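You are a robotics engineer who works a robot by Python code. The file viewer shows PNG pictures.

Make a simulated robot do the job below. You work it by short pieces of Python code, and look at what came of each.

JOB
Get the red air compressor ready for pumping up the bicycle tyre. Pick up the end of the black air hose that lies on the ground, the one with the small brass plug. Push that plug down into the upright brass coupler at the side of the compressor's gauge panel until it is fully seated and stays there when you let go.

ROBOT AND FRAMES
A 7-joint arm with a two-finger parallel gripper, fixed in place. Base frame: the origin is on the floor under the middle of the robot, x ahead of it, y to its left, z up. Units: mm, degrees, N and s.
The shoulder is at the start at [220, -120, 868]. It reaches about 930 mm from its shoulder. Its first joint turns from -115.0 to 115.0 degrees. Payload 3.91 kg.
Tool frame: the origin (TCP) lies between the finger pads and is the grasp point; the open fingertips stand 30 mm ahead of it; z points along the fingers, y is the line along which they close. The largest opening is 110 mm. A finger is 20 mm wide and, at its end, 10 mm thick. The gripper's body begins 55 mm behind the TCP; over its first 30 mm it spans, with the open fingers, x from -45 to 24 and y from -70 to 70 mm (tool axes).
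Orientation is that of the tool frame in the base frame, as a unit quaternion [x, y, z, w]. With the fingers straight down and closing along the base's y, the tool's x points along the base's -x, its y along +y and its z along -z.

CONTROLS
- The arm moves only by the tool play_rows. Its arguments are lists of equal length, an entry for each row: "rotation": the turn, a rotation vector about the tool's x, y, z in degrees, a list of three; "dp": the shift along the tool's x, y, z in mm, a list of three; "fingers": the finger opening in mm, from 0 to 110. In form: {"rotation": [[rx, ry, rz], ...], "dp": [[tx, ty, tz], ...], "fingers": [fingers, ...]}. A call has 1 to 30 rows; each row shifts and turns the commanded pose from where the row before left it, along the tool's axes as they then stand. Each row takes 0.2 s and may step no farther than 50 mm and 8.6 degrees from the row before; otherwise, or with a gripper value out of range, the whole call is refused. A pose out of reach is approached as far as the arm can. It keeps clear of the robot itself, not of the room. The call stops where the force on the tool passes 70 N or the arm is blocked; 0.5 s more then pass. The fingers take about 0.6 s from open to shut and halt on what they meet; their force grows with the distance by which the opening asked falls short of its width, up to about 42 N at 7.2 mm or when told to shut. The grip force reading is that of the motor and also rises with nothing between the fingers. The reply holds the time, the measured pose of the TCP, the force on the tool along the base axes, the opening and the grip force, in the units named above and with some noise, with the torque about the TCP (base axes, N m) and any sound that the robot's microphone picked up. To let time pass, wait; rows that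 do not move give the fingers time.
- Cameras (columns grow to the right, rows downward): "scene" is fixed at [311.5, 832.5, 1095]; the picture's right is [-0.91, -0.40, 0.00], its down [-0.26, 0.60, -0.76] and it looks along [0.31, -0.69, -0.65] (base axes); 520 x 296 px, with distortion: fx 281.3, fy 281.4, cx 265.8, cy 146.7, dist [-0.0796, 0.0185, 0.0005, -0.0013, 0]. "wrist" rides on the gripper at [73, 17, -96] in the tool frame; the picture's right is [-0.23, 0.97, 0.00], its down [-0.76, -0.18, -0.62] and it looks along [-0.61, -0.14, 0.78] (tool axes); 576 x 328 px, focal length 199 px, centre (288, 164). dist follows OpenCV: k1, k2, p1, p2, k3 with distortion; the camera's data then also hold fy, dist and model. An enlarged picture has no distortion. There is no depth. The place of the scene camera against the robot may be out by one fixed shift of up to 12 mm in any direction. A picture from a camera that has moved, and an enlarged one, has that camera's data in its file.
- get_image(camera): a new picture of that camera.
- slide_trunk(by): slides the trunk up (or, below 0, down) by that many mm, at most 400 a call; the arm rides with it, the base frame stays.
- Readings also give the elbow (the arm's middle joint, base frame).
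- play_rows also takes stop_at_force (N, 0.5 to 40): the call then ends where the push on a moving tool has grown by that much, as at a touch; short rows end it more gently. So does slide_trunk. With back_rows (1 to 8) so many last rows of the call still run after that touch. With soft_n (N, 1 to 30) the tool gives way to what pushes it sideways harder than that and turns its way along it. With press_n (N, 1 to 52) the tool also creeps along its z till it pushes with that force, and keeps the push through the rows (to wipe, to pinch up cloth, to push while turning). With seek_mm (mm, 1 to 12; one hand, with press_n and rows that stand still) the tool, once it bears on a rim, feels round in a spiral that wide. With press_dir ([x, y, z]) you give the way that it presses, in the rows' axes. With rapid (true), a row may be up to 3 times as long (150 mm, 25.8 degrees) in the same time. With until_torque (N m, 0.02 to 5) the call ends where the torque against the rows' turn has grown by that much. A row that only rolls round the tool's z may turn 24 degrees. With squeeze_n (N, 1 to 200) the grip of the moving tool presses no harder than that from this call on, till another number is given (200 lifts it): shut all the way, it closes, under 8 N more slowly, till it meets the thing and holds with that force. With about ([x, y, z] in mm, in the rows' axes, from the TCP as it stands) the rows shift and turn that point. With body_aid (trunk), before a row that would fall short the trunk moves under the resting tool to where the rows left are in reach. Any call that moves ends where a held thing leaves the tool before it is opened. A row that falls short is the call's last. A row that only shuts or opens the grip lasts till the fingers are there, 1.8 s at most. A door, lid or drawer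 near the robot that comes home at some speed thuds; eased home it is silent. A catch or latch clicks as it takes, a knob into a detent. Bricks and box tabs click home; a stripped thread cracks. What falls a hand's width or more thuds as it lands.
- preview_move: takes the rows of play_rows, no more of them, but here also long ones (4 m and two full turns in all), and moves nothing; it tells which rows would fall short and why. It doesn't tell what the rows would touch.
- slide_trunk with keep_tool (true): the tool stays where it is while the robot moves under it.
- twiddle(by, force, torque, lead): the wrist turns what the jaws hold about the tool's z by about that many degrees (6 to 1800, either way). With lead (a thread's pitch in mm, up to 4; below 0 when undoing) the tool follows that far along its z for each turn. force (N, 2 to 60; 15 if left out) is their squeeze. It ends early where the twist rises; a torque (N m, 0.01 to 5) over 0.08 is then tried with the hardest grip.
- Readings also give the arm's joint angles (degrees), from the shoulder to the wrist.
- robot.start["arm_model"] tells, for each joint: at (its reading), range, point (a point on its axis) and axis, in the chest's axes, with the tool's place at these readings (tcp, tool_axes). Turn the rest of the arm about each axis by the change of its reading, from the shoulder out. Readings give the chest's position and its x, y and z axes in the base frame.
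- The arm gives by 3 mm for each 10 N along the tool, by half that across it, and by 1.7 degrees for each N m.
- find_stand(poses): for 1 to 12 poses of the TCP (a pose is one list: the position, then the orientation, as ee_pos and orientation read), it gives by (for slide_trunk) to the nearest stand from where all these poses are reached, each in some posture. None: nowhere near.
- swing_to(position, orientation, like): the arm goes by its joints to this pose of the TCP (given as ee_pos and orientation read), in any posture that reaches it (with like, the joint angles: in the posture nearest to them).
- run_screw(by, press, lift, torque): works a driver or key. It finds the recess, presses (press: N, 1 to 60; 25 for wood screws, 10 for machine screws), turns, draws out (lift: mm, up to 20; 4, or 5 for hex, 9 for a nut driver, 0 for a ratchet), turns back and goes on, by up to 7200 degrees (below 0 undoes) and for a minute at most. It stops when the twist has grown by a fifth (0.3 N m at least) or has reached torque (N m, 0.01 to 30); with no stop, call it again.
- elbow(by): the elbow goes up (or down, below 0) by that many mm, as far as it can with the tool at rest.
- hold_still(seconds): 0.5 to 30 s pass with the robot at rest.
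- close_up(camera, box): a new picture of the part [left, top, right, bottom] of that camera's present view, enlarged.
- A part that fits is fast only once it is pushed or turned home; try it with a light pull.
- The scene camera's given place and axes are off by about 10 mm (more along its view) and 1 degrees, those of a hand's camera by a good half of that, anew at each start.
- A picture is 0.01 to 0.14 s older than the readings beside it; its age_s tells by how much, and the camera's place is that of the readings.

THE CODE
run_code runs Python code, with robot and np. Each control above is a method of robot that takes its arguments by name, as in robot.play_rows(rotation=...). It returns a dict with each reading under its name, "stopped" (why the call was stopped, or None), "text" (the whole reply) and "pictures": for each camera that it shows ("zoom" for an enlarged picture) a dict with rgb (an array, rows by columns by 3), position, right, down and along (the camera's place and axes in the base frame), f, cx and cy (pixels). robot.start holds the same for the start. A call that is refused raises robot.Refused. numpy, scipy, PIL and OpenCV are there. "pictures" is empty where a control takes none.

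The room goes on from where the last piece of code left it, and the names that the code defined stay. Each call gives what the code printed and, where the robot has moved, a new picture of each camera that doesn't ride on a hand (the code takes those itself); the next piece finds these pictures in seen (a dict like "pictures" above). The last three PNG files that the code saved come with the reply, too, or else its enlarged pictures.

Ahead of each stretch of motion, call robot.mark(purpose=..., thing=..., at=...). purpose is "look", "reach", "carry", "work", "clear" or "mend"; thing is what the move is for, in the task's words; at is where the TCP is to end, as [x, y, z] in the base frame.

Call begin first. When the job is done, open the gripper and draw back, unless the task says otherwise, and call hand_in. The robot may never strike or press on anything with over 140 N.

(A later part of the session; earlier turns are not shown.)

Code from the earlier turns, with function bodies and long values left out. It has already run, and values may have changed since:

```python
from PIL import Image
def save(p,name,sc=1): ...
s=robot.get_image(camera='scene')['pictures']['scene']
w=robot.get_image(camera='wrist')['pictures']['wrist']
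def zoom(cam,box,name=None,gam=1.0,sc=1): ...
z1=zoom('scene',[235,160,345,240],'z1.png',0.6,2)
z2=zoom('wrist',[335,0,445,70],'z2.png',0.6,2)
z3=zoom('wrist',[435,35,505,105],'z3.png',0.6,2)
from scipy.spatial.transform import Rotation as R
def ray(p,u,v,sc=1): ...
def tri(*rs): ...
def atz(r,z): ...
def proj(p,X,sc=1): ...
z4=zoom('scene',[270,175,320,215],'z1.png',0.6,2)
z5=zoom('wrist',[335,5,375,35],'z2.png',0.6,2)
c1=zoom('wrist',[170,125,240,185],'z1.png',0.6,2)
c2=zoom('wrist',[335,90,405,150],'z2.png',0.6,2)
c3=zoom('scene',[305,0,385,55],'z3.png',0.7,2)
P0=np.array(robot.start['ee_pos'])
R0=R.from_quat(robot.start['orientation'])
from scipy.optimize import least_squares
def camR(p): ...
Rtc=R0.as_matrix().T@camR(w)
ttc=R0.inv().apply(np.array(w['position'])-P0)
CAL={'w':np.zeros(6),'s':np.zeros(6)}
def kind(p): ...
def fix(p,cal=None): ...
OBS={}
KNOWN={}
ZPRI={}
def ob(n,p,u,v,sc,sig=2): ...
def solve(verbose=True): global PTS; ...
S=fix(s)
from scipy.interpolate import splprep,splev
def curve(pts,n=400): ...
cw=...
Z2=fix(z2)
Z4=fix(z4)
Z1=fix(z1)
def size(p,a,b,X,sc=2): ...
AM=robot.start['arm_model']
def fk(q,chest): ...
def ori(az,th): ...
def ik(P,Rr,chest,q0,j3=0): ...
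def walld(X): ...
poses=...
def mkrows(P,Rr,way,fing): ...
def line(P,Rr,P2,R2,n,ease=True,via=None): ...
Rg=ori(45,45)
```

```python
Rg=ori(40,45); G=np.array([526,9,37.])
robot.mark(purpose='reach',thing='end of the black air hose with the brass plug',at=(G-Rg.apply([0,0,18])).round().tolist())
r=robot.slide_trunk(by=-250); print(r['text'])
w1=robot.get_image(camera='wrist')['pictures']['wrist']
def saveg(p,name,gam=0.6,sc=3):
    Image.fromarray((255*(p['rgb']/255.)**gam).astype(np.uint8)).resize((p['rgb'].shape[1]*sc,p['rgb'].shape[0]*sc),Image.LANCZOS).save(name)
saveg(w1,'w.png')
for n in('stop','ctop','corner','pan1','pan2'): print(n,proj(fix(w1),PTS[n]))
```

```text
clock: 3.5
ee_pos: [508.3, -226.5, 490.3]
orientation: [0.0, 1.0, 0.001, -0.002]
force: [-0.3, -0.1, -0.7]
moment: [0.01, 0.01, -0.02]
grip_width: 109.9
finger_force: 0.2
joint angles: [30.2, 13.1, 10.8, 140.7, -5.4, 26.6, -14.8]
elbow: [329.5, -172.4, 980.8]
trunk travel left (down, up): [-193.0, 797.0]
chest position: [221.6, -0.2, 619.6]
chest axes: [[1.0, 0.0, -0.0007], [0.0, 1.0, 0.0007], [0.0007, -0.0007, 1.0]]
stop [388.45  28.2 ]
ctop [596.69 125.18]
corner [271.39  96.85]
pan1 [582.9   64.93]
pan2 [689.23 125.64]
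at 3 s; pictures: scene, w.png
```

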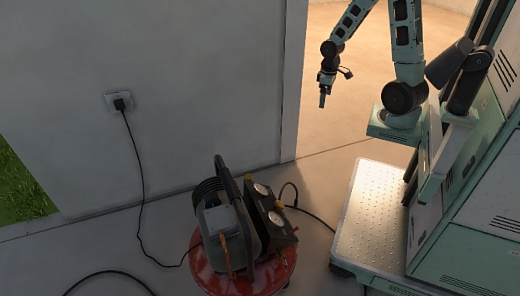

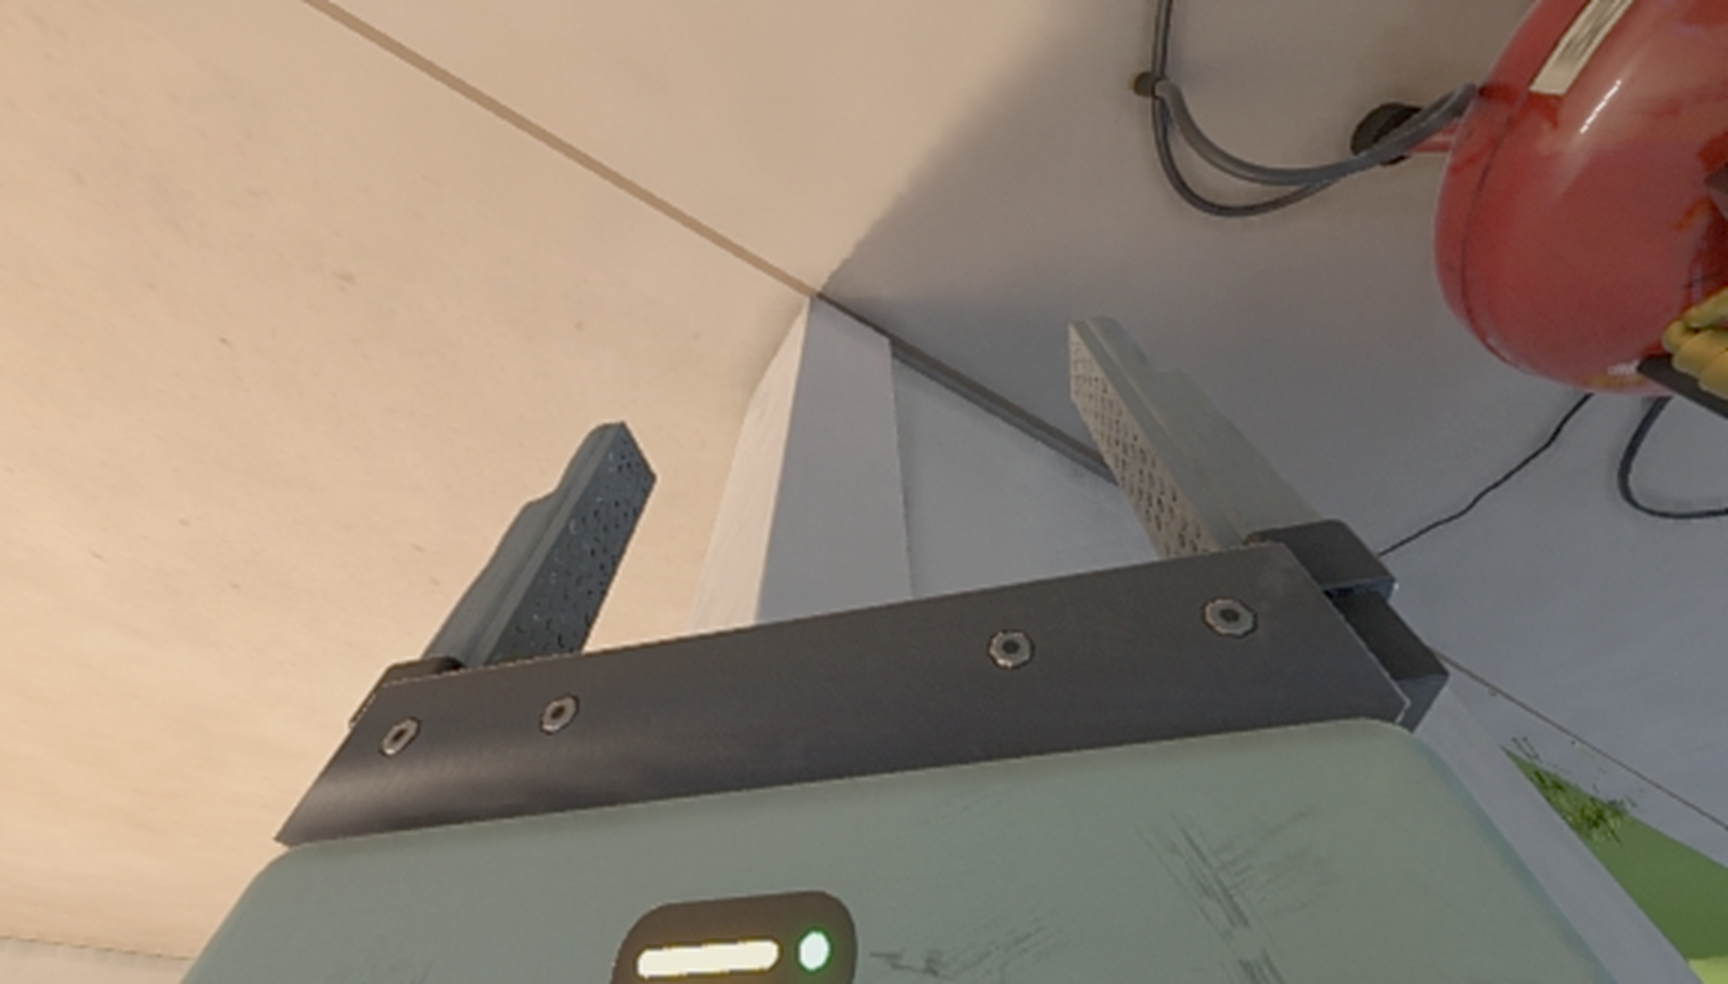

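```python
def zat(cam,X,half,name=None,gam=0.55,ref=None):
    ref=ref or robot.get_image(camera=cam)['pictures'][cam]
    u,v=proj(fix(ref),X);H,Wd=ref['rgb'].shape[:2]
    box=[int(max(0,u-half)),int(max(0,v-half)),int(min(Wd,u+half)),int(min(H,v+half))]
    return zoom(cam,box,name,gam,2)
def pose(r): return np.array(r['ee_pos']),R.from_quat(r['orientation'])
P1,R1=pose(r)
a1=zat('wrist',[526,9,30],16,'z1.png')
a2=zat('scene',P1+R1.apply([0,0,10]),20,'z2.png')
print(proj(fix(a1),PTS['stop'],2),proj(fix(a1),PTS['sbot'],2))
for x,y in[(10,-55),(10,55),(-10,55)]: print(proj(fix(a2),P1+R1.apply([x,y,30]),2))
HOSE=np.array([[526,9,0],[525,9,50],[525,4,80],[533,-2,106],[546,-1,129],[563,15,157],[572,40,167],[575,69,169],[573,97,164],[568,124,161]],float)
HOSE=curve(HOSE,100)
def handpts(P,Rr,f):
    L=[[x,sg*(f/2+d),z] for x in(-10,10) for sg in(-1,1) for d in(0,12) for z in(30,15,0,-20,-40)]
    L+=[[x,y,z] for x,z in((-20,-55),(-45,-72),(24,-55),(-45,-110)) for y in np.arange(-70,71,10)]
    return P+Rr.apply(L)
Ppre=G-Rg.apply([0,0,18+85])
way=line(P1,R1,Ppre,Rg,18,via=[545,-20,330])
fing=np.interp(np.arange(18),[0,10],[105,56])
ch=np.array(r['chest position']);q=np.array(r['joint angles'])
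for (P,Rr),f in zip(way,fing):
    q=ik(P,Rr,ch,q,j3=10);pts=fk(q,ch)[2];hp=handpts(P,Rr,f)
    print(P.round(),q.round(),pts[3].round(),round(walld(pts[3])),round(np.linalg.norm(hp[:,None]-HOSE[None],axis=2).min()))
print(robot.preview_move(**mkrows(P1,R1,way,fing)))
```

```text
[647.74 352.3 ] [533.32 325.26]
[593.15 283.8 ]
[497.7  464.37]
[429.44 449.04]
[ 510. -217.  482.] [ 28.  14.  10. 142.  -4.  24. -16.] [ 339. -175.  981.] 318 342
[ 512. -203.  471.] [ 26.  16.  10. 143.  -3.  19. -16.] [ 349. -175.  977.] 309 328
[ 515. -187.  457.] [ 24.  18.  10. 145.  -1.  14. -18.] [ 362. -175.  972.] 297 309
[ 517. -168.  440.] [ 21.  21.  10. 147.   5.   7. -23.] [ 381. -175.  964.] 280 287
[ 519. -149.  419.] [ 18.  25.  10. 149. -55.  -2.  37.] [ 406. -174.  952.] 259 262
[ 520. -129.  396.] [ 16.  30.  10. 150. -11. -10.  -7.] [ 436. -172.  933.] 233 235
[ 520. -109.  371.] [ 13.  36.  10. 151.  -8. -21. -11.] [ 471. -170.  907.] 207 206
[519. -92. 344.] [ 11.  43.  10. 152.  -7. -31. -14.] [ 506. -167.  872.] 182 177
[517. -76. 315.] [  9.  52.  10. 151.  -7. -42. -17.] [ 540. -165.  828.] 160 148
[514. -63. 286.] [  9.  60.  10. 150.  -8. -51. -21.] [ 567. -165.  780.] 141 121
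[509. -53. 257.] [  9.  68.  10. 148. -11. -59. -25.] [ 585. -170.  728.] 125 98
[503. -45. 228.] [ 10.  76.  10. 145. -14. -66. -29.] [ 595. -180.  678.] 111 78
[497. -40. 201.] [ 12.  83.  10. 142. -17. -70. -34.] [ 597. -195.  632.] 99 65
[491. -38. 176.] [ 15.  89.  10. 138. -21. -72. -40.] [ 591. -215.  592.] 89 56
[484. -37. 154.] [ 19.  94.  10. 135. -25. -73. -44.] [ 581. -236.  557.] 81 47
[479. -36. 135.] [ 23.  98.  10. 132. -29. -73. -49.] [ 567. -258.  530.] 77 44
[474. -37. 121.] [ 26. 101.  10. 129. -33. -71. -52.] [ 553. -276.  509.] 82 44
[470. -38. 110.] [ 29. 103.  10. 127. -35. -70. -55.] [ 541. -290.  495.] 92 45
{'stopped': None, 'text': 'would fall short: row 5, 6, 7, 8, 9, 10, 11, 12, 13, 14, 15, 16, 17, 18 (row 5: joint 4 at its end (1 is at the shoulder); short by 27.0 mm and 4.0 degrees; another posture of the arm reaches the last pose; with body_aid the robot looks for a place from which the rows are in reach)', 'would fall short': 'row 5, 6, 7, 8, 9, 10, 11, 12, 13, 14, 15, 16, 17, 18 (row 5: joint 4 at its end (1 is at the shoulder); short by 27.0 mm and 4.0 degrees; another posture of the arm reaches the last pose; with body_aid the robot looks for a place from which the rows are in reach)', 'pictures': {}}
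at 3 s; pictures: scene, z1.png, z2.png
```

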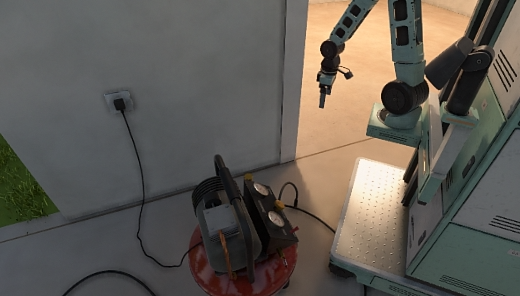

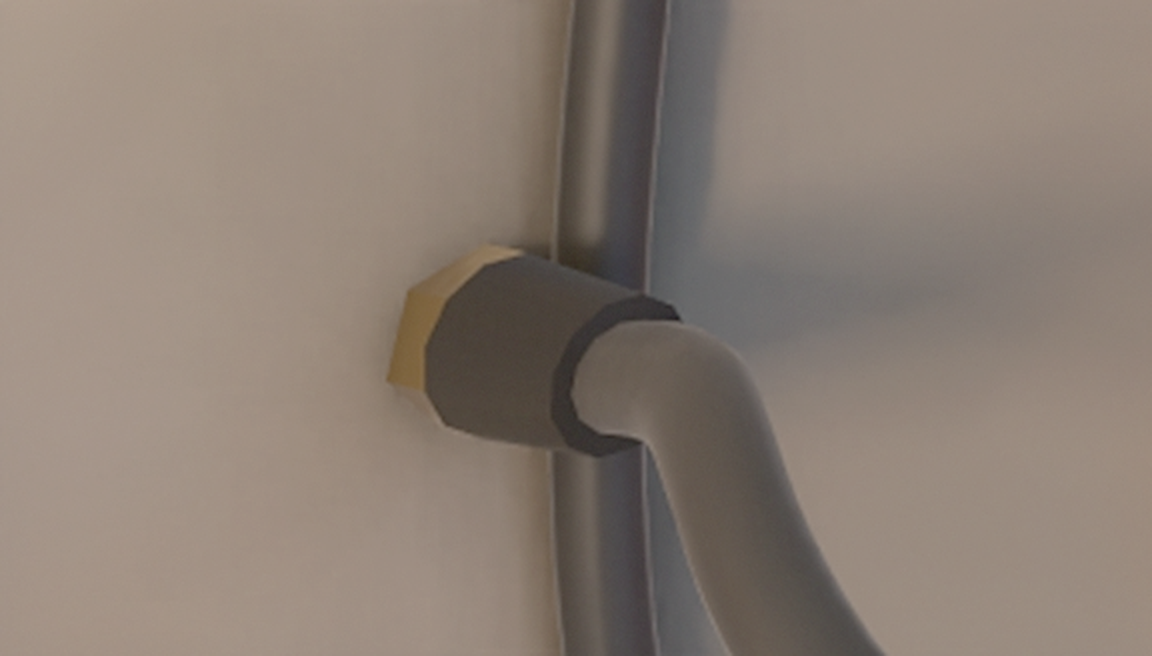

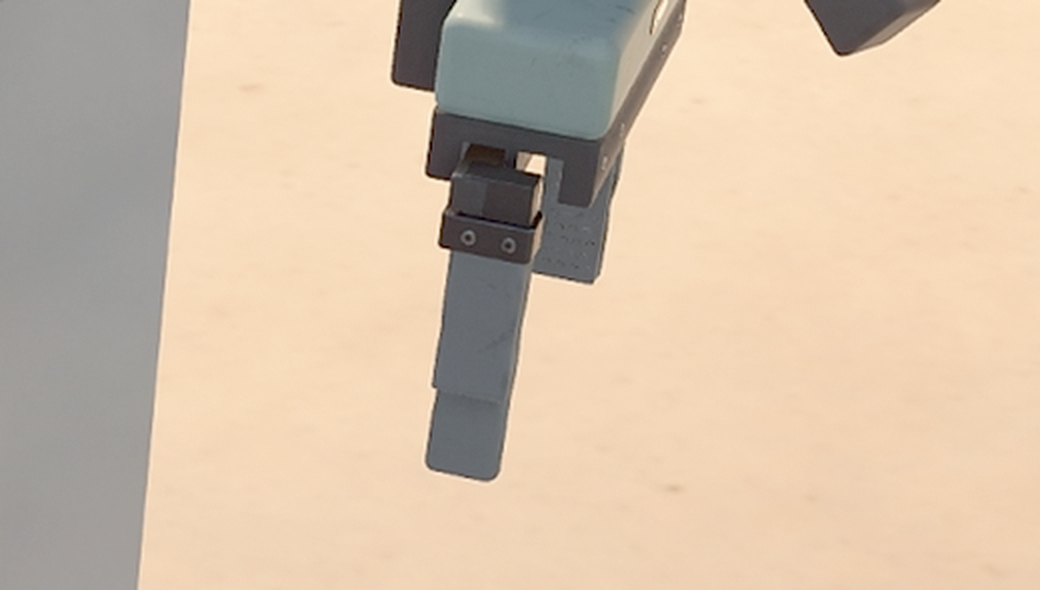

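```python
ob('stop',a1,620,375,2,3);ob('sbot',a1,520,349,2,4)
ob('corner',w1,811,297,3);ob('frame',w1,891,342,3)
KNOWN['g1']=(P1+R1.apply([10,-55,30]),0.5);ob('g1',a2,599,280,2,3)
KNOWN['g2']=(P1+R1.apply([0,62,30]),1);ob('g2',a2,462,475,2,3)
solve()
Rg=ori(25,45);G=np.r_[(PTS['stop'][:2]+PTS['sbot'][:2])/2,37]
Ppre=G-Rg.apply([0,0,18+85])
qa=np.array(r['joint angles']);qb=ik(Ppre,Rg,ch,np.array([0,100,0,125,-10,-70,-10.]),j3=5)
print(qb)
def bez(pts,t):
    pts=[np.array(p,float) for p in pts]
    while len(pts)>1: pts=[(1-t)*a+t*b for a,b in zip(pts,pts[1:])]
    return pts[0]
def ss(t): t=np.clip(t,0,1); return t*t*(3-2*t)
def ease(t): return 0.35*t+0.65*(0.5-0.5*np.cos(np.pi*t))
def pathA(t): return bez([P1,[535,-100,390],[505,-30,250],Ppre],t), ori(25*ss(t*1.2),90-45*ss((t-0.15)/0.85))
way=[pathA(ease(i/18)) for i in range(1,19)]
q=qa
for (P,Rr),f in zip(way,fing):
    q=ik(P,Rr,ch,q,j3=10);pts=fk(q,ch)[2];hp=handpts(P,Rr,f)
    print(P.round(),q.round(),pts[3].round(),round(walld(pts[3])),round(np.linalg.norm(hp[:,None]-HOSE[None],axis=2).min()))
print(robot.preview_move(**mkrows(P1,R1,way,fing))['text'])
```

```text
w [ 5.86 -0.47 -4.29 -0.68 -0.13  0.02] [0.6  0.35 0.76 0.08 0.19 0.19]
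s [-0.76 -4.73  7.07  0.24 -0.32  0.2 ] [4.94 6.14 4.84 0.25 0.22 0.18]
f1 [ 498.39 -281.05  708.55] [0.38 0.41 0.44] [[-0.3, -0.7], [-0.7, 0.3]]
f2 [ 517.98 -281.19  708.33] [0.39 0.4  0.44] [[0.3, 0.4]]
f3 [ 498.04 -171.11  708.28] [0.37 0.38 0.45] [[0.1, 0.1], [-0.4, -1.4]]
f4 [ 518.12 -171.04  708.3 ] [0.38 0.37 0.43] [[-0.1, 0.1], [0.3, -0.8]]
corner [ 639.18 -306.24   -0.11] [1.88 2.15 0.99] [[0.4, -2.0], [-1.0, 1.6], [1.5, -1.6]]
frame [ 705.56 -239.62   -0.08] [1.97 2.18 0.99] [[1.8, -0.3], [0.7, 1.5], [0.1, -0.4]]
ctop [670.6  195.03 331.69] [2.02 2.38 2.08] [[1.2, 0.8], [0.1, 0.7]]
stop [531.57   4.22  45.76] [1.33 1.6  2.36] [[-0.6, 0.7], [-3.4, -0.4], [2.0, 0.4]]
sbot [532.18   5.2   11.48] [1.4  1.68 2.54] [[-1.1, -1.0], [1.9, 0.0], [-2.6, -0.9]]
pan1 [593.73 174.72 289.91] [1.88 2.21 2.21] [[1.0, 0.5], [0.3, 1.1]]
pan2 [661.57 244.72 370.93] [2.16 2.64 2.07] [[-1.1, -0.7], [-0.3, -1.4]]
g1 [ 498.22 -281.6   460.52] [0.46 0.5  0.51] [[-0.3, 4.2]]
g2 [ 508.16 -164.11  459.89] [0.73 0.97 0.92] [[0.3, -1.6]]
[ -2.02 104.32   5.   128.39 -13.33 -94.11 -21.94]
[ 510. -217.  483.] [ 28.  15.  10. 141.  -6.  24. -13.] [ 341. -175.  980.] 317 343
[ 512. -205.  472.] [ 25.  16.  10. 142.  -7.  22.  -9.] [ 352. -175.  976.] 306 328
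[ 515. -190.  458.] [ 22.  18.  10. 143.  -9.  19.  -5.] [ 368. -173.  970.] 293 310
[ 517. -172.  441.] [ 19.  21.  10. 143. -13.  16.   1.] [ 388. -170.  962.] 276 288
[ 518. -153.  421.] [ 16.  25.  10. 144. -21.  11.  10.] [ 411. -166.  950.] 258 263
[ 518. -134.  398.] [ 12.  29.  10. 146. -58.   5.  48.] [ 437. -159.  935.] 240 235
[ 518. -115.  372.] [  9.  35.  10. 147.  30.  -9. -41.] [ 466. -151.  913.] 222 206
[515. -97. 344.] [  6.  41.  10. 149.  12. -21. -24.] [ 499. -144.  883.] 204 176
[512. -80. 315.] [  4.  49.  10. 151.   6. -36. -20.] [ 534. -137.  840.] 184 147
[507. -66. 285.] [  4.  59.  10. 151.   2. -51. -21.] [ 567. -135.  784.] 162 120
[502. -54. 255.] [  4.  69.  10. 149.  -2. -64. -23.] [ 590. -138.  721.] 144 97
[495. -45. 226.] [  5.  79.  10. 147.  -6. -75. -26.] [ 601. -147.  659.] 130 78
[489. -38. 199.] [  7.  87.  10. 143. -10. -82. -29.] [ 602. -158.  605.] 121 66
[483. -33. 174.] [  8.  93.  10. 139. -13. -87. -32.] [ 597. -167.  562.] 118 58
[477. -29. 153.] [ 10.  98.  10. 136. -16. -89. -34.] [ 589. -176.  529.] 118 51
[473. -27. 134.] [ 11. 102.  10. 133. -18. -90. -35.] [ 581. -183.  505.] 118 47
[469. -26. 120.] [ 12. 105.  10. 130. -19. -90. -37.] [ 574. -188.  488.] 119 46
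[466. -26. 110.] [ 13. 106.  10. 128. -20. -90. -37.] [ 570. -192.  478.] 120 47
would fall short: row 7, 8, 9, 10, 11, 12, 13, 14, 15, 16, 17, 18 (row 7: joint 4 at its end (1 is at the shoulder); short by 9.0 mm and 1.0 degrees; no clear posture reaches the last pose from here; it does with the tool turned by [-6.0, 14.0, 0.0] degrees about the base axes; with body_aid the robot looks for a place from which the rows are in reach)
at 3 s; pictures: scene
```

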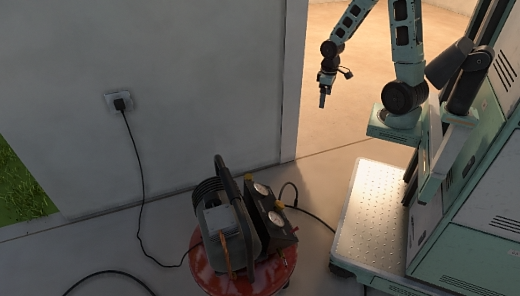

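```python
G=np.r_[(PTS['stop'][:2]+PTS['sbot'][:2])/2,33]
def plan(az,th,thpre,back,n=18):
    Rg=ori(az,th);Pg=G-Rg.apply([0,0,18]);Ppre=Pg-Rg.apply([0,0,back])
    def pa(t): return bez([P1,[565,-110,390],[535,-35,250],Ppre],t), ori(az*ss(t*1.2),90-(90-thpre)*ss((t-0.2)/0.8))
    way=[pa(ease(i/n)) for i in range(1,n+1)]
    return way+line(*way[-1],Pg,Rg,4)
for az,th,thpre,back in[(25,45,52,65),(35,45,45,65),(35,45,52,65),(40,45,50,65),(35,50,50,65),(45,45,50,65)]:
    way=plan(az,th,thpre,back);q=qa;wd=[];hc=[];q4=[]
    for (P,Rr) in way:
        q=ik(P,Rr,ch,np.r_[q[:4],0,q[5],0],j3=10);pts=fk(q,ch)[2];hp=handpts(P,Rr,56)
        wd.append(walld(pts[3]));hc.append(np.linalg.norm(hp[:,None]-HOSE[None],axis=2).min());q4.append(q[3])
    print(az,th,thpre,back,round(min(wd)),round(min(hc[:18])),round(max(q4)),robot.preview_move(**mkrows(P1,R1,way,56))['text'])
```

```text
25 45 52 65 134 31 145 every row is in reach
35 45 45 65 88 32 146 every row is in reach
35 45 52 65 102 32 144 every row is in reach
40 45 50 65 85 32 144 every row is in reach
35 50 50 65 101 30 145 every row is in reach
45 45 50 65 76 32 144 every row is in reach
at 3 s; pictures: scene
```

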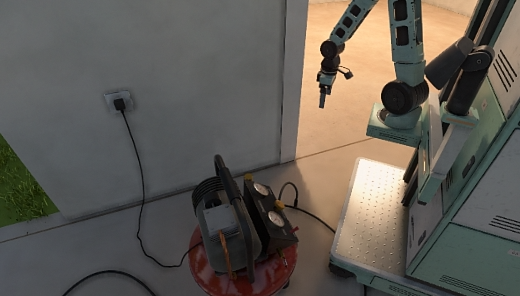

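```python
Rg=ori(25,45);Pg=G-Rg.apply([0,0,18]);Ppre=Pg-Rg.apply([0,0,65])
def pa(t): return bez([P1,[565,-110,390],[535,-35,250],Ppre],t), ori(25*ss(t*1.2),90-38*ss((t-0.2)/0.8))
way=[pa(0.45*ease(i/8)) for i in range(1,9)]
r=robot.play_rows(**mkrows(P1,R1,way,np.linspace(103,56,8)));print(r['text'])
CMD=way[-1];print(CMD[0],CMD[1].as_quat())
P2,R2=pose(r)
w2=robot.get_image(camera='wrist')['pictures']['wrist'];saveg(w2,'w.png')
for n in('stop','ctop','corner','pan1','pan2'): print(n,proj(fix(w2),PTS[n]))
```

```text
clock: 5.5
ee_pos: [537.6, -96.3, 330.3]
orientation: [-0.12, 0.99, 0.008, 0.078]
force: [0.1, 1.2, -0.2]
moment: [0.0, 0.01, 0.01]
grip_width: 56.0
finger_force: 0.1
joint angles: [-6.6, 42.8, -3.2, 143.8, -13.1, -15.8, 3.5]
elbow: [505.9, -86.6, 874.9]
joints allow a turn about the tool's z of: [290.0, -270.0]
trunk travel left (down, up): [-193.0, 797.0]
chest position: [221.7, -0.1, 619.6]
chest axes: [[1.0, 0.0, -0.0009], [0.0, 1.0, 0.0004], [0.0009, -0.0004, 1.0]]
[537.68 -96.13 332.73] [-0.12  0.99  0.01  0.08]
stop [341.4   25.14]
ctop [530.6  235.72]
corner [177.79  79.48]
pan1 [545.95 165.37]
pan2 [619.16 269.02]
at 6 s; pictures: scene, w.png
```

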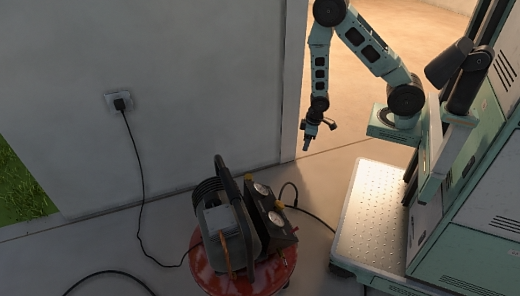

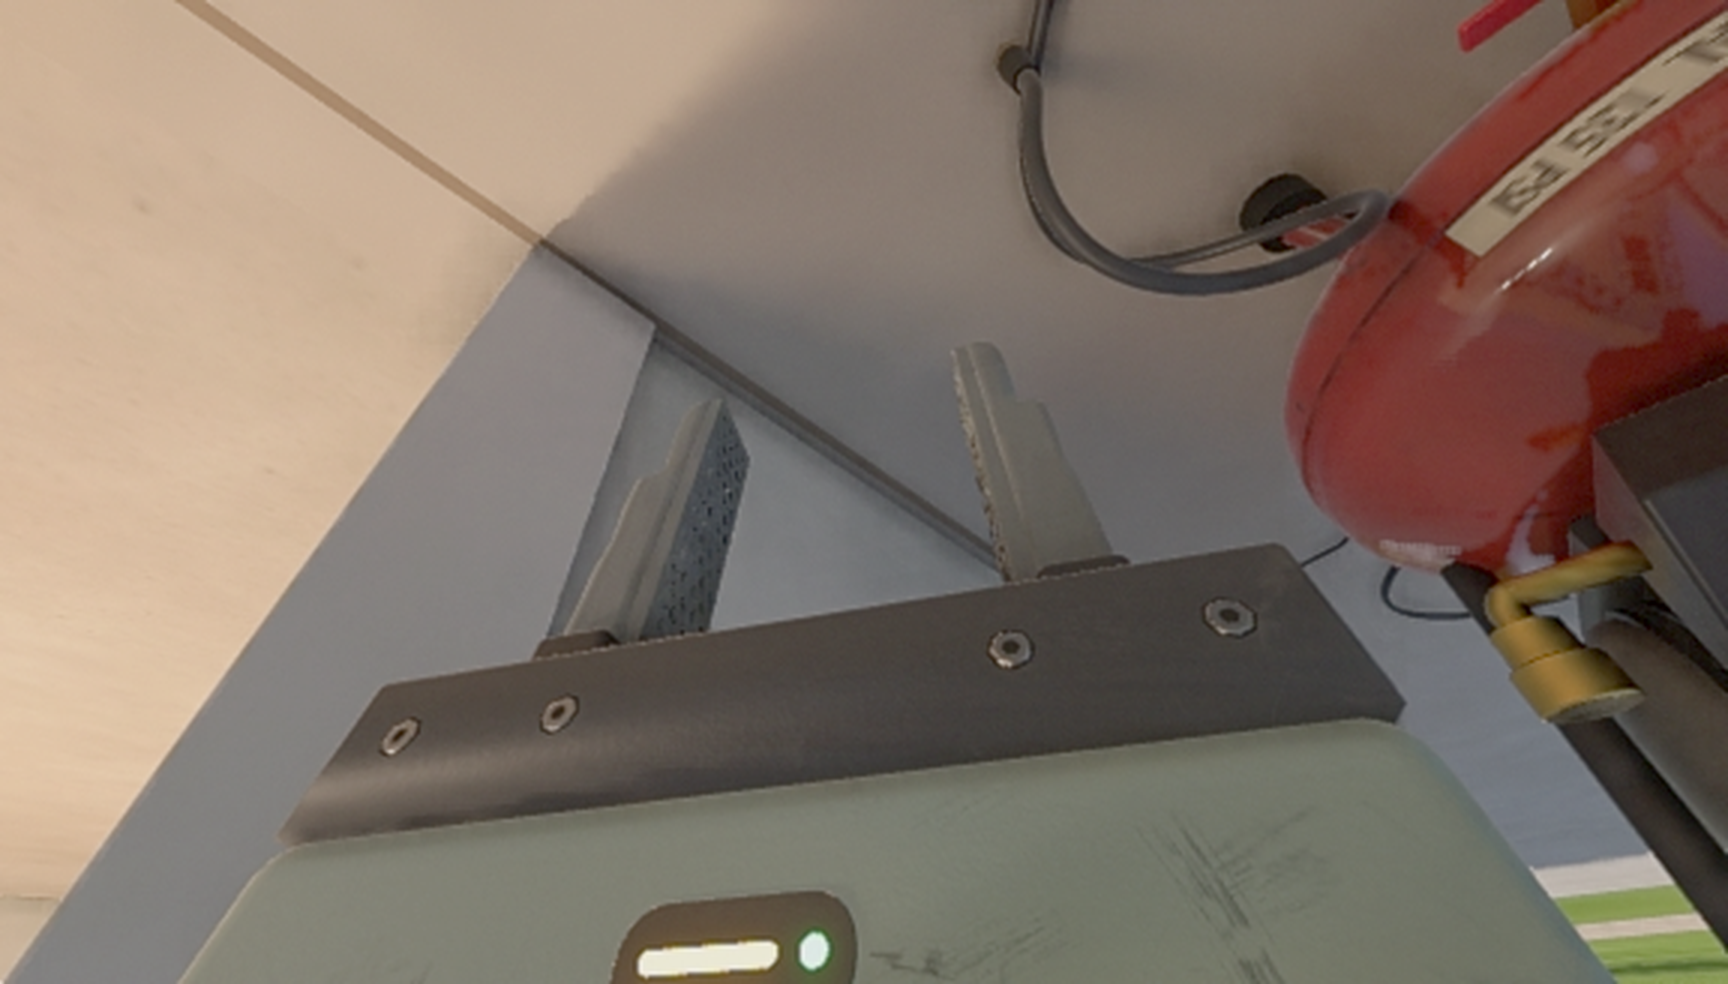

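```python
b1=zat('wrist',[532,5,30],18,'z1.png',ref=w2)
b2=zoom('wrist',[480,160,576,250],'z2.png',0.55,2)
b3=zat('scene',P2+R2.apply([0,0,10]),16,'z3.png')
print(proj(fix(b1),PTS['stop'],2),proj(fix(b1),PTS['sbot'],2),proj(fix(b2),PTS['ctop'],2),proj(fix(b2),PTS['pan1'],2))
for x,y in[(10,-28),(0,35)]: print(proj(fix(b3),P2+R2.apply([x,y,30]),2))
def toolpose(p):
    M=camR(p)@Rtc.T; return np.array(p['position'])-M@ttc,R.from_matrix(M)
for p in (w2,b1,b2): print(toolpose(p)[0],np.degrees((toolpose(p)[1]*R2.inv()).as_rotvec()))
```

```text
[620.42 385.08] [550.67 290.95] [822.   552.57] [933.92  39.67]
[552.13 306.16]
[492.17 468.31]
[538.36 -94.41 329.65] [ 0.02 -0.02  0.05]
[538.36 -94.41 329.65] [ 0.02 -0.02  0.05]
[538.36 -94.41 329.65] [ 0.02 -0.02  0.05]
at 6 s; pictures: z1.png, z2.png, z3.png
```

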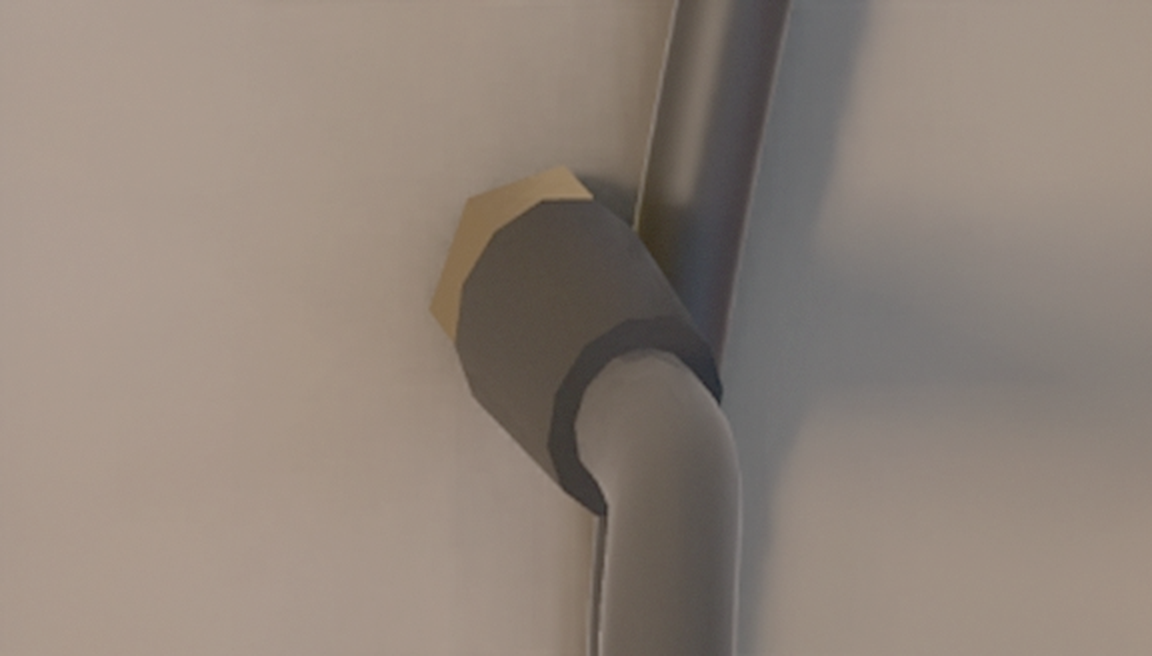

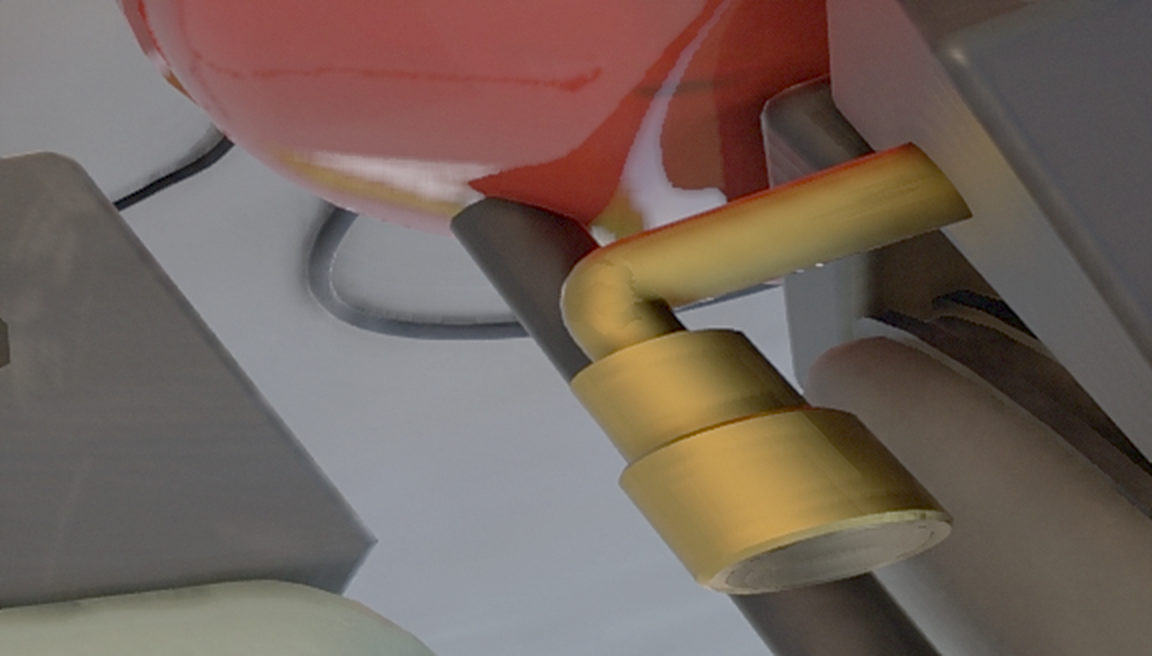

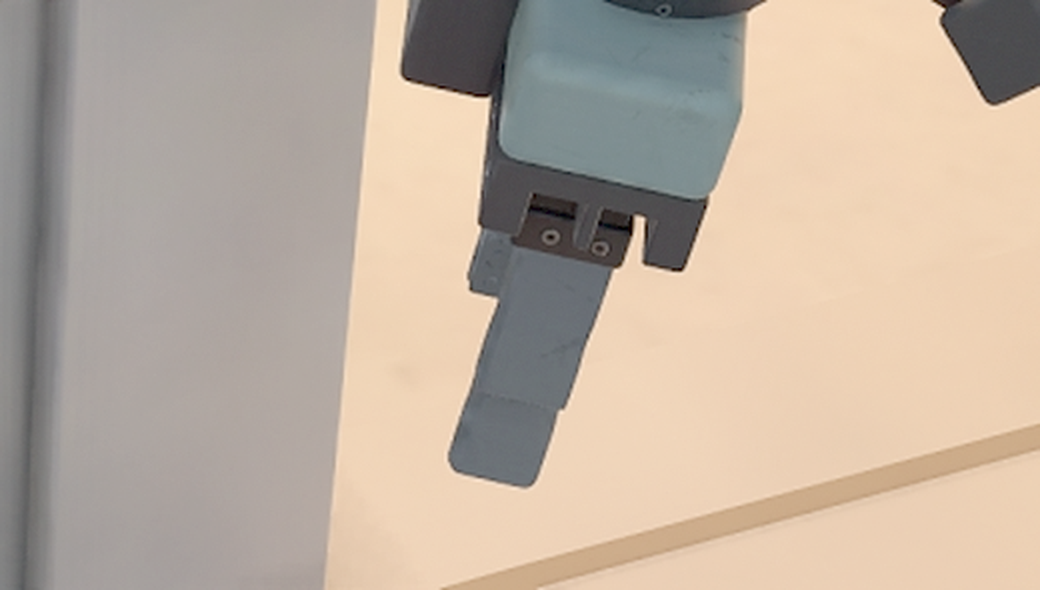

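```python
g=robot.get_image(camera='wrist');print(g['text'],g.keys())
print(toolpose(w1)[0],P1,toolpose(g['pictures']['wrist'])[0],P2)
print(R2.inv().apply(w2['position']-P2),R1.inv().apply(w1['position']-P1),ttc)
ob('stop',b1,636,420,2,6);ob('sbot',b1,559,319,2,7)
ob('ctop',b2,827,553,2,3);ob('pan1',b2,940,40,2,5)
ob('corner',w2,535,246,3);ob('frame',w2,654,326,3)
KNOWN['g3']=(P2+R2.apply([0,35,30]),1);ob('g3',b3,490,481,2,3)
solve()
```

```text
taken dict_keys(['stopped', 'text', 'taken', 'pictures'])
[ 507.96 -226.09  490.26] [ 508.3 -226.5  490.3] [538.36 -94.41 329.65] [537.6 -96.3 330.3]
[ 72.27  17.76 -94.81] [ 73.88  16.89 -95.37] [ 73.29  16.2  -95.65]
w [ 5.56 -0.46 -5.07 -0.71 -0.08  0.32] [0.4  0.34 0.72 0.07 0.11 0.13]
s [-3.7  -5.86  6.95  0.24 -0.23  0.4 ] [4.06 4.42 2.5  0.21 0.19 0.11]
f1 [ 498.04 -281.24  708.53] [0.36 0.41 0.43] [[0.3, -0.0], [-0.7, 0.8]]
f2 [ 517.71 -281.44  708.31] [0.4  0.41 0.44] [[1.1, 0.8]]
f3 [ 498.12 -170.91  708.43] [0.35 0.38 0.44] [[-0.4, -0.1], [-0.7, -0.8]]
f4 [ 518.27 -170.91  708.5 ] [0.36 0.37 0.43] [[-0.5, -0.4], [-0.2, -0.3]]
corner [ 640.93 -305.44    0.09] [1.5  1.34 0.98] [[-0.4, -1.9], [-1.7, 2.9], [1.6, 0.2], [0.5, -2.3]]
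frame [ 706.5  -239.34    0.07] [1.55 1.35 0.98] [[1.6, -0.1], [-0.4, 2.0], [-0.5, 0.1], [1.1, -0.7]]
ctop [672.08 196.27 333.5 ] [1.09 1.06 0.74] [[0.5, 1.5], [0.3, -0.7], [-1.1, 1.8]]
stop [532.8    6.18  47.84] [0.79 0.87 1.8 ] [[-0.9, 1.0], [-5.3, 0.2], [8.4, 2.8], [-5.9, -12.3]]
sbot [533.43   7.16  13.5 ] [0.81 0.92 1.87] [[-1.3, -0.5], [-0.9, 0.6], [2.1, 1.2], [-1.0, -7.1]]
pan1 [594.95 176.19 291.65] [1.04 1.17 0.93] [[1.0, 1.3], [0.2, -1.0], [-1.6, 3.9]]
pan2 [663.2  245.63 373.23] [1.34 1.37 1.29] [[-1.7, -1.1], [-0.4, -2.1]]
g1 [ 498.22 -281.6   460.53] [0.46 0.5  0.51] [[-0.3, 4.4]]
g2 [ 508.4  -164.12  459.98] [0.71 0.94 0.83] [[0.9, -1.2]]
g3 [534.31 -59.88 299.18] [0.72 1.16 1.1 ] [[2.0, -3.4]]
at 6 s; pictures: none, as the robot has not moved
```

```python
G=np.array([532.5,5.5,34]);Pg=G-Rg.apply([0,0,18]);Ppre=Pg-Rg.apply([0,0,65])
way=[pa(0.45+0.55*ease(i/10)) for i in range(1,11)]
r=robot.play_rows(**mkrows(*CMD,way,np.linspace(56,48,10)));print(r['text'])
CMD=way[-1];print(CMD[0],CMD[1].as_quat())
P3,R3=pose(r)
w3=robot.get_image(camera='wrist')['pictures']['wrist'];saveg(w3,'w.png')
print(toolpose(w3)[0])
d1=zat('wrist',[533,6,25],38,'z1.png',ref=w3)
print(proj(fix(d1),PTS['stop'],2),proj(fix(d1),PTS['sbot'],2))
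```

```text
clock: 8.1
ee_pos: [482.5, -20.1, 90.6]
orientation: [-0.204, 0.923, 0.069, 0.319]
force: [-0.3, -1.0, 0.2]
moment: [0.0, 0.01, 0.0]
grip_width: 49.0
finger_force: 0.0
joint angles: [-16.1, 100.0, 0.9, 125.7, -4.6, -83.4, -7.1]
elbow: [576.2, -17.5, 516.3]
joints allow a turn about the tool's z of: [110.0, -150.0]
trunk travel left (down, up): [-193.0, 797.0]
chest position: [221.7, -0.0, 619.6]
chest axes: [[1.0, 0.0, -0.0009], [0.0, 1.0, 0.0003], [0.0009, -0.0003, 1.0]]
[479.31 -19.3   92.69] [-0.2   0.92  0.07  0.32]
[481.75 -19.16  89.72]
[614.23 514.11] [578.6 241.5]
at 8 s; pictures: scene, w.png, z1.png
```

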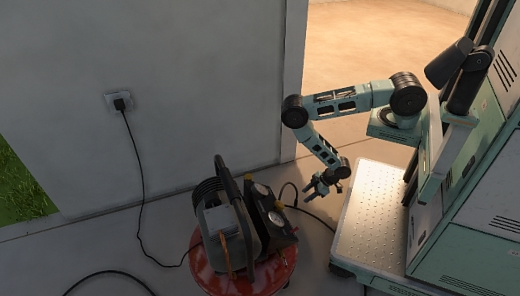

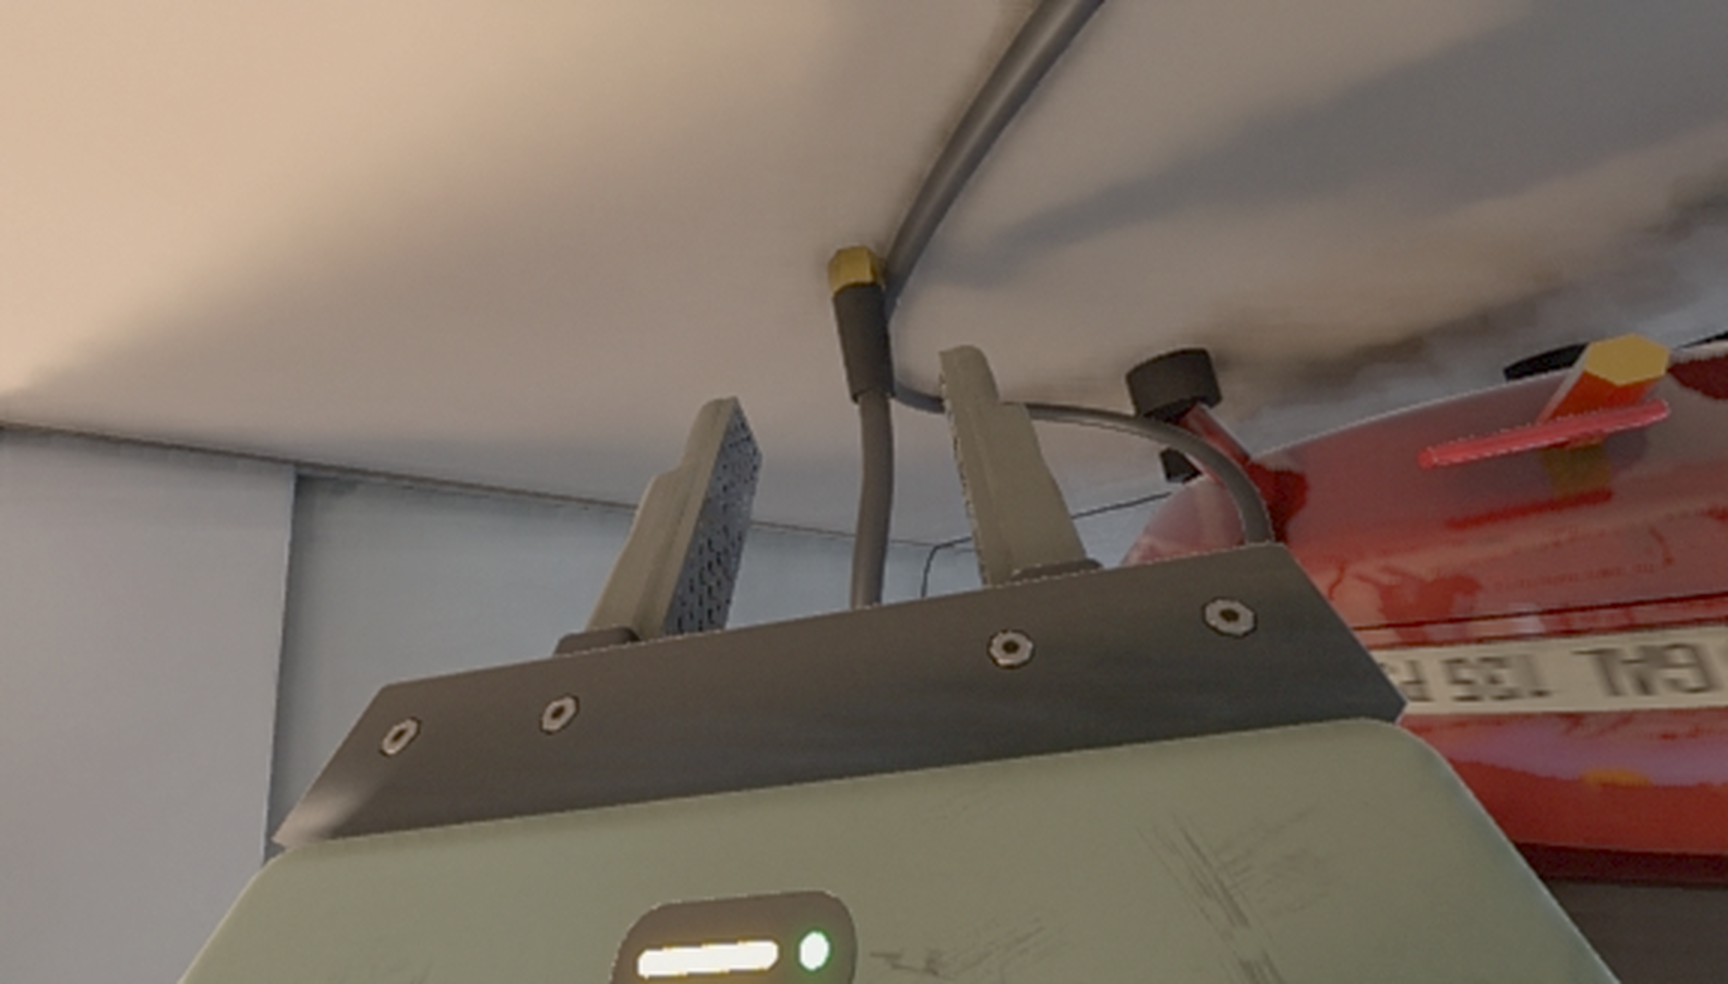

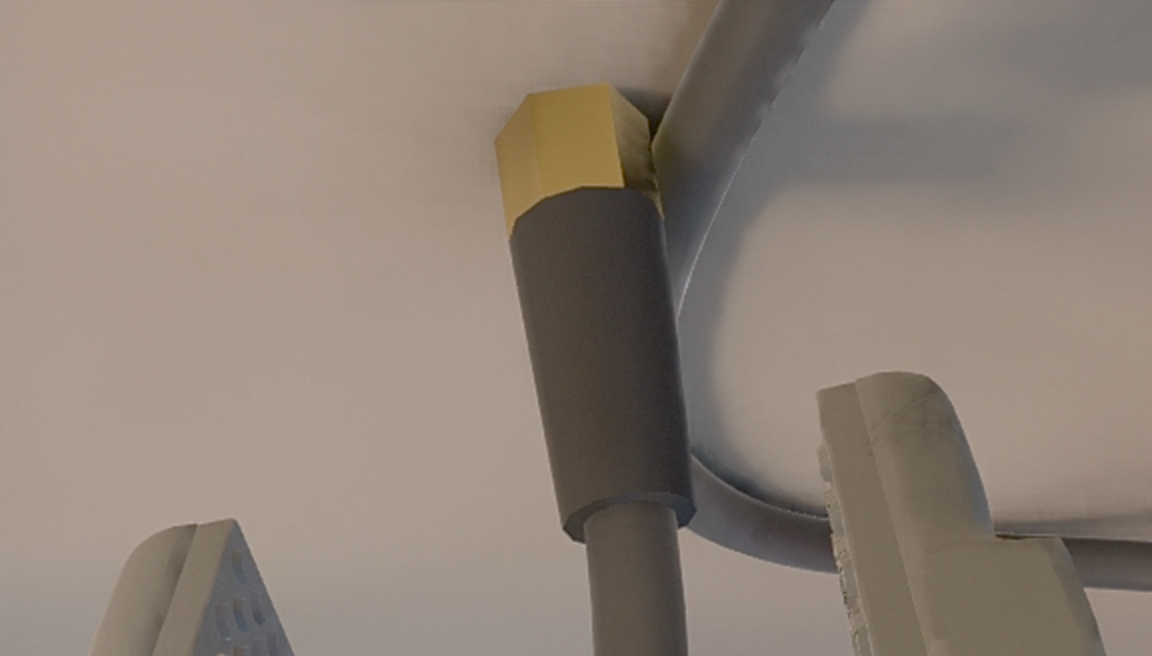

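```python
ob('stop',d1,628,521,2,3);ob('sbot',d1,587,232,2,4)
# allow for about 0.8 mm of pose noise in each wrist picture
def reweigh():
    for n in OBS:
        if n in KNOWN or n not in PTS: continue
        OBS[n]=[(p,u,v,sc,float(np.hypot(2,0.7*p['f']*sc/((PTS[n]-p['position'])@p['along']))) if kind(p)=='w' else sg) for p,u,v,sc,sg in OBS[n]]
reweigh();solve()
Pt,Rt=toolpose(w3)
for n,uv in(('stop',(628,521)),('sbot',(587,232))):
    o,d=ray(fix(d1),*uv,2);print(n,o+d*((PTS[n]-o)@d))
print('hex base',[atz(ray(fix(d1),*uv,2),0) for uv in[(495,142),(529,94),(607,82),(648,117)]])
d2=zat('scene',[505,-5,55],22,'z2.png')
for x,y in[(0,-31.5),(0,31.5)]: print(proj(fix(d2),Pt+Rt.apply([x,y,30]),2))
```

```text
w [ 5.29 -0.45 -4.95 -0.71 -0.    0.33] [0.45 0.38 0.7  0.09 0.13 0.14]
s [-3.31 -6.3   5.89  0.2  -0.26  0.41] [4.27 4.45 2.08 0.2  0.2  0.12]
f1 [ 498.06 -281.23  708.54] [0.36 0.41 0.43] [[0.2, -0.1], [-0.9, 0.9]]
f2 [ 517.72 -281.42  708.31] [0.4  0.41 0.44] [[1.1, 0.8]]
f3 [ 498.13 -171.    708.44] [0.35 0.37 0.44] [[-0.3, -0.1], [-0.8, -0.6]]
f4 [ 518.28 -170.98  708.51] [0.37 0.37 0.43] [[-0.4, -0.4], [-0.3, -0.1]]
corner [ 640.99 -304.78    0.07] [1.69 1.43 0.99] [[-0.3, -2.0], [-1.9, 2.7], [1.6, -0.0], [0.7, -2.4]]
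frame [ 706.66 -238.7     0.05] [1.72 1.45 0.98] [[1.7, -0.2], [-0.6, 1.9], [-0.4, 0.0], [1.3, -0.7]]
ctop [672.25 196.73 333.74] [1.22 1.24 0.88] [[0.5, 1.3], [-0.6, 0.1], [-0.2, 2.4]]
stop [532.98   6.95  48.51] [0.8  0.68 0.84] [[-1.0, -0.4], [-3.9, 0.8], [13.4, 3.7], [1.8, -8.2], [-6.7, -1.2]]
sbot [533.68   7.97  12.57] [0.83 0.7  0.95] [[-1.9, 1.2], [-2.2, 0.7], [1.7, 1.2], [2.6, -7.0], [-3.3, 3.1]]
pan1 [595.07 176.76 291.67] [1.1  1.19 0.95] [[0.9, 1.4], [-0.5, -0.5], [-0.5, 4.0]]
pan2 [663.08 246.22 373.46] [1.44 1.43 1.35] [[-1.4, -0.9], [-0.5, -2.6]]
g1 [ 498.24 -281.58  460.51] [0.46 0.5  0.5 ] [[-0.0, 3.9]]
g2 [ 508.44 -164.07  459.91] [0.72 0.94 0.83] [[1.0, -1.4]]
g3 [534.4  -59.71 299.03] [0.74 1.2  1.14] [[2.2, -3.7]]
stop [532.84   7.65  48.74]
sbot [533.4    8.34  12.33]
hex base [array([534.38,  -0.8 ,   0.  ]), array([525.46,   1.41,   0.  ]), array([522.9,   9.9,   0. ]), array([528.89,  16.42,  -0.  ])]
[541.83 204.08]
[563.39 345.92]
at 8 s; pictures: z2.png
```

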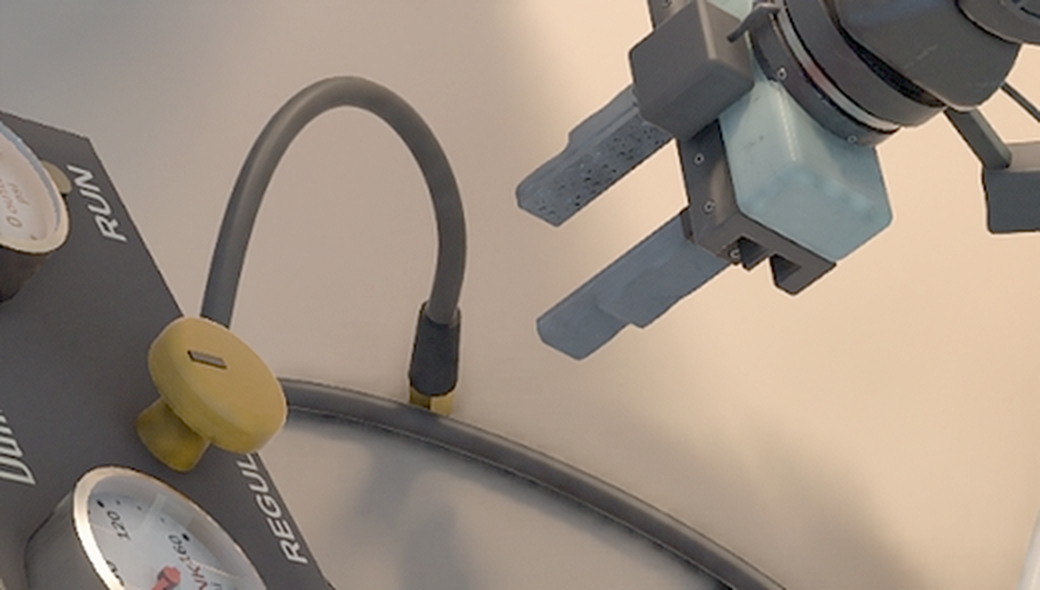

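```python
G=np.array([532.7,7.6,41]);Pg=G-Rg.apply([0,0,18.5])
robot.mark(purpose='reach',thing='end of the black air hose with the brass plug',at=Pg.round().tolist())
way=line(Pt,Rt,Pg,Rg,6)
r=robot.play_rows(**mkrows(Pt,Rt,way,np.linspace(46,36,6)));print(r['text'])
w4=robot.get_image(camera='wrist')['pictures']['wrist']
Pt,Rt=toolpose(w4);print(Pt,Pg,np.degrees((Rt*Rg.inv()).as_rotvec()),'plug in tool',Rt.inv().apply(G-Pt))
e1=zat('wrist',[533,7,28],52,'z1.png',ref=w4)
print(proj(fix(e1),PTS['stop'],2),proj(fix(e1),PTS['sbot'],2))
e2=zat('scene',[520,0,55],20,'z2.png')
```

```text
clock: 9.7
ee_pos: [518.1, 2.2, 56.2]
orientation: [-0.201, 0.903, 0.086, 0.371]
force: [-0.2, 0.7, 0.0]
moment: [0.01, 0.01, -0.03]
grip_width: 36.0
finger_force: 0.0
joint angles: [-16.5, 104.0, 1.7, 114.8, -5.4, -83.0, -6.9]
elbow: [566.9, -15.2, 490.7]
joints allow a turn about the tool's z of: [100.0, -130.0]
trunk travel left (down, up): [-193.0, 797.0]
chest position: [221.7, -0.0, 619.6]
chest axes: [[1.0, 0.0, -0.0009], [0.0, 1.0, 0.0003], [0.0009, -0.0003, 1.0]]
[519.04   3.49  56.04] [520.84   2.07  54.08] [-0.03  0.31  0.15] plug in tool [ 0.54 -2.11 20.62]
[608.8  508.34] [565.53 209.36]
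at 10 s; pictures: scene, z1.png, z2.png
```

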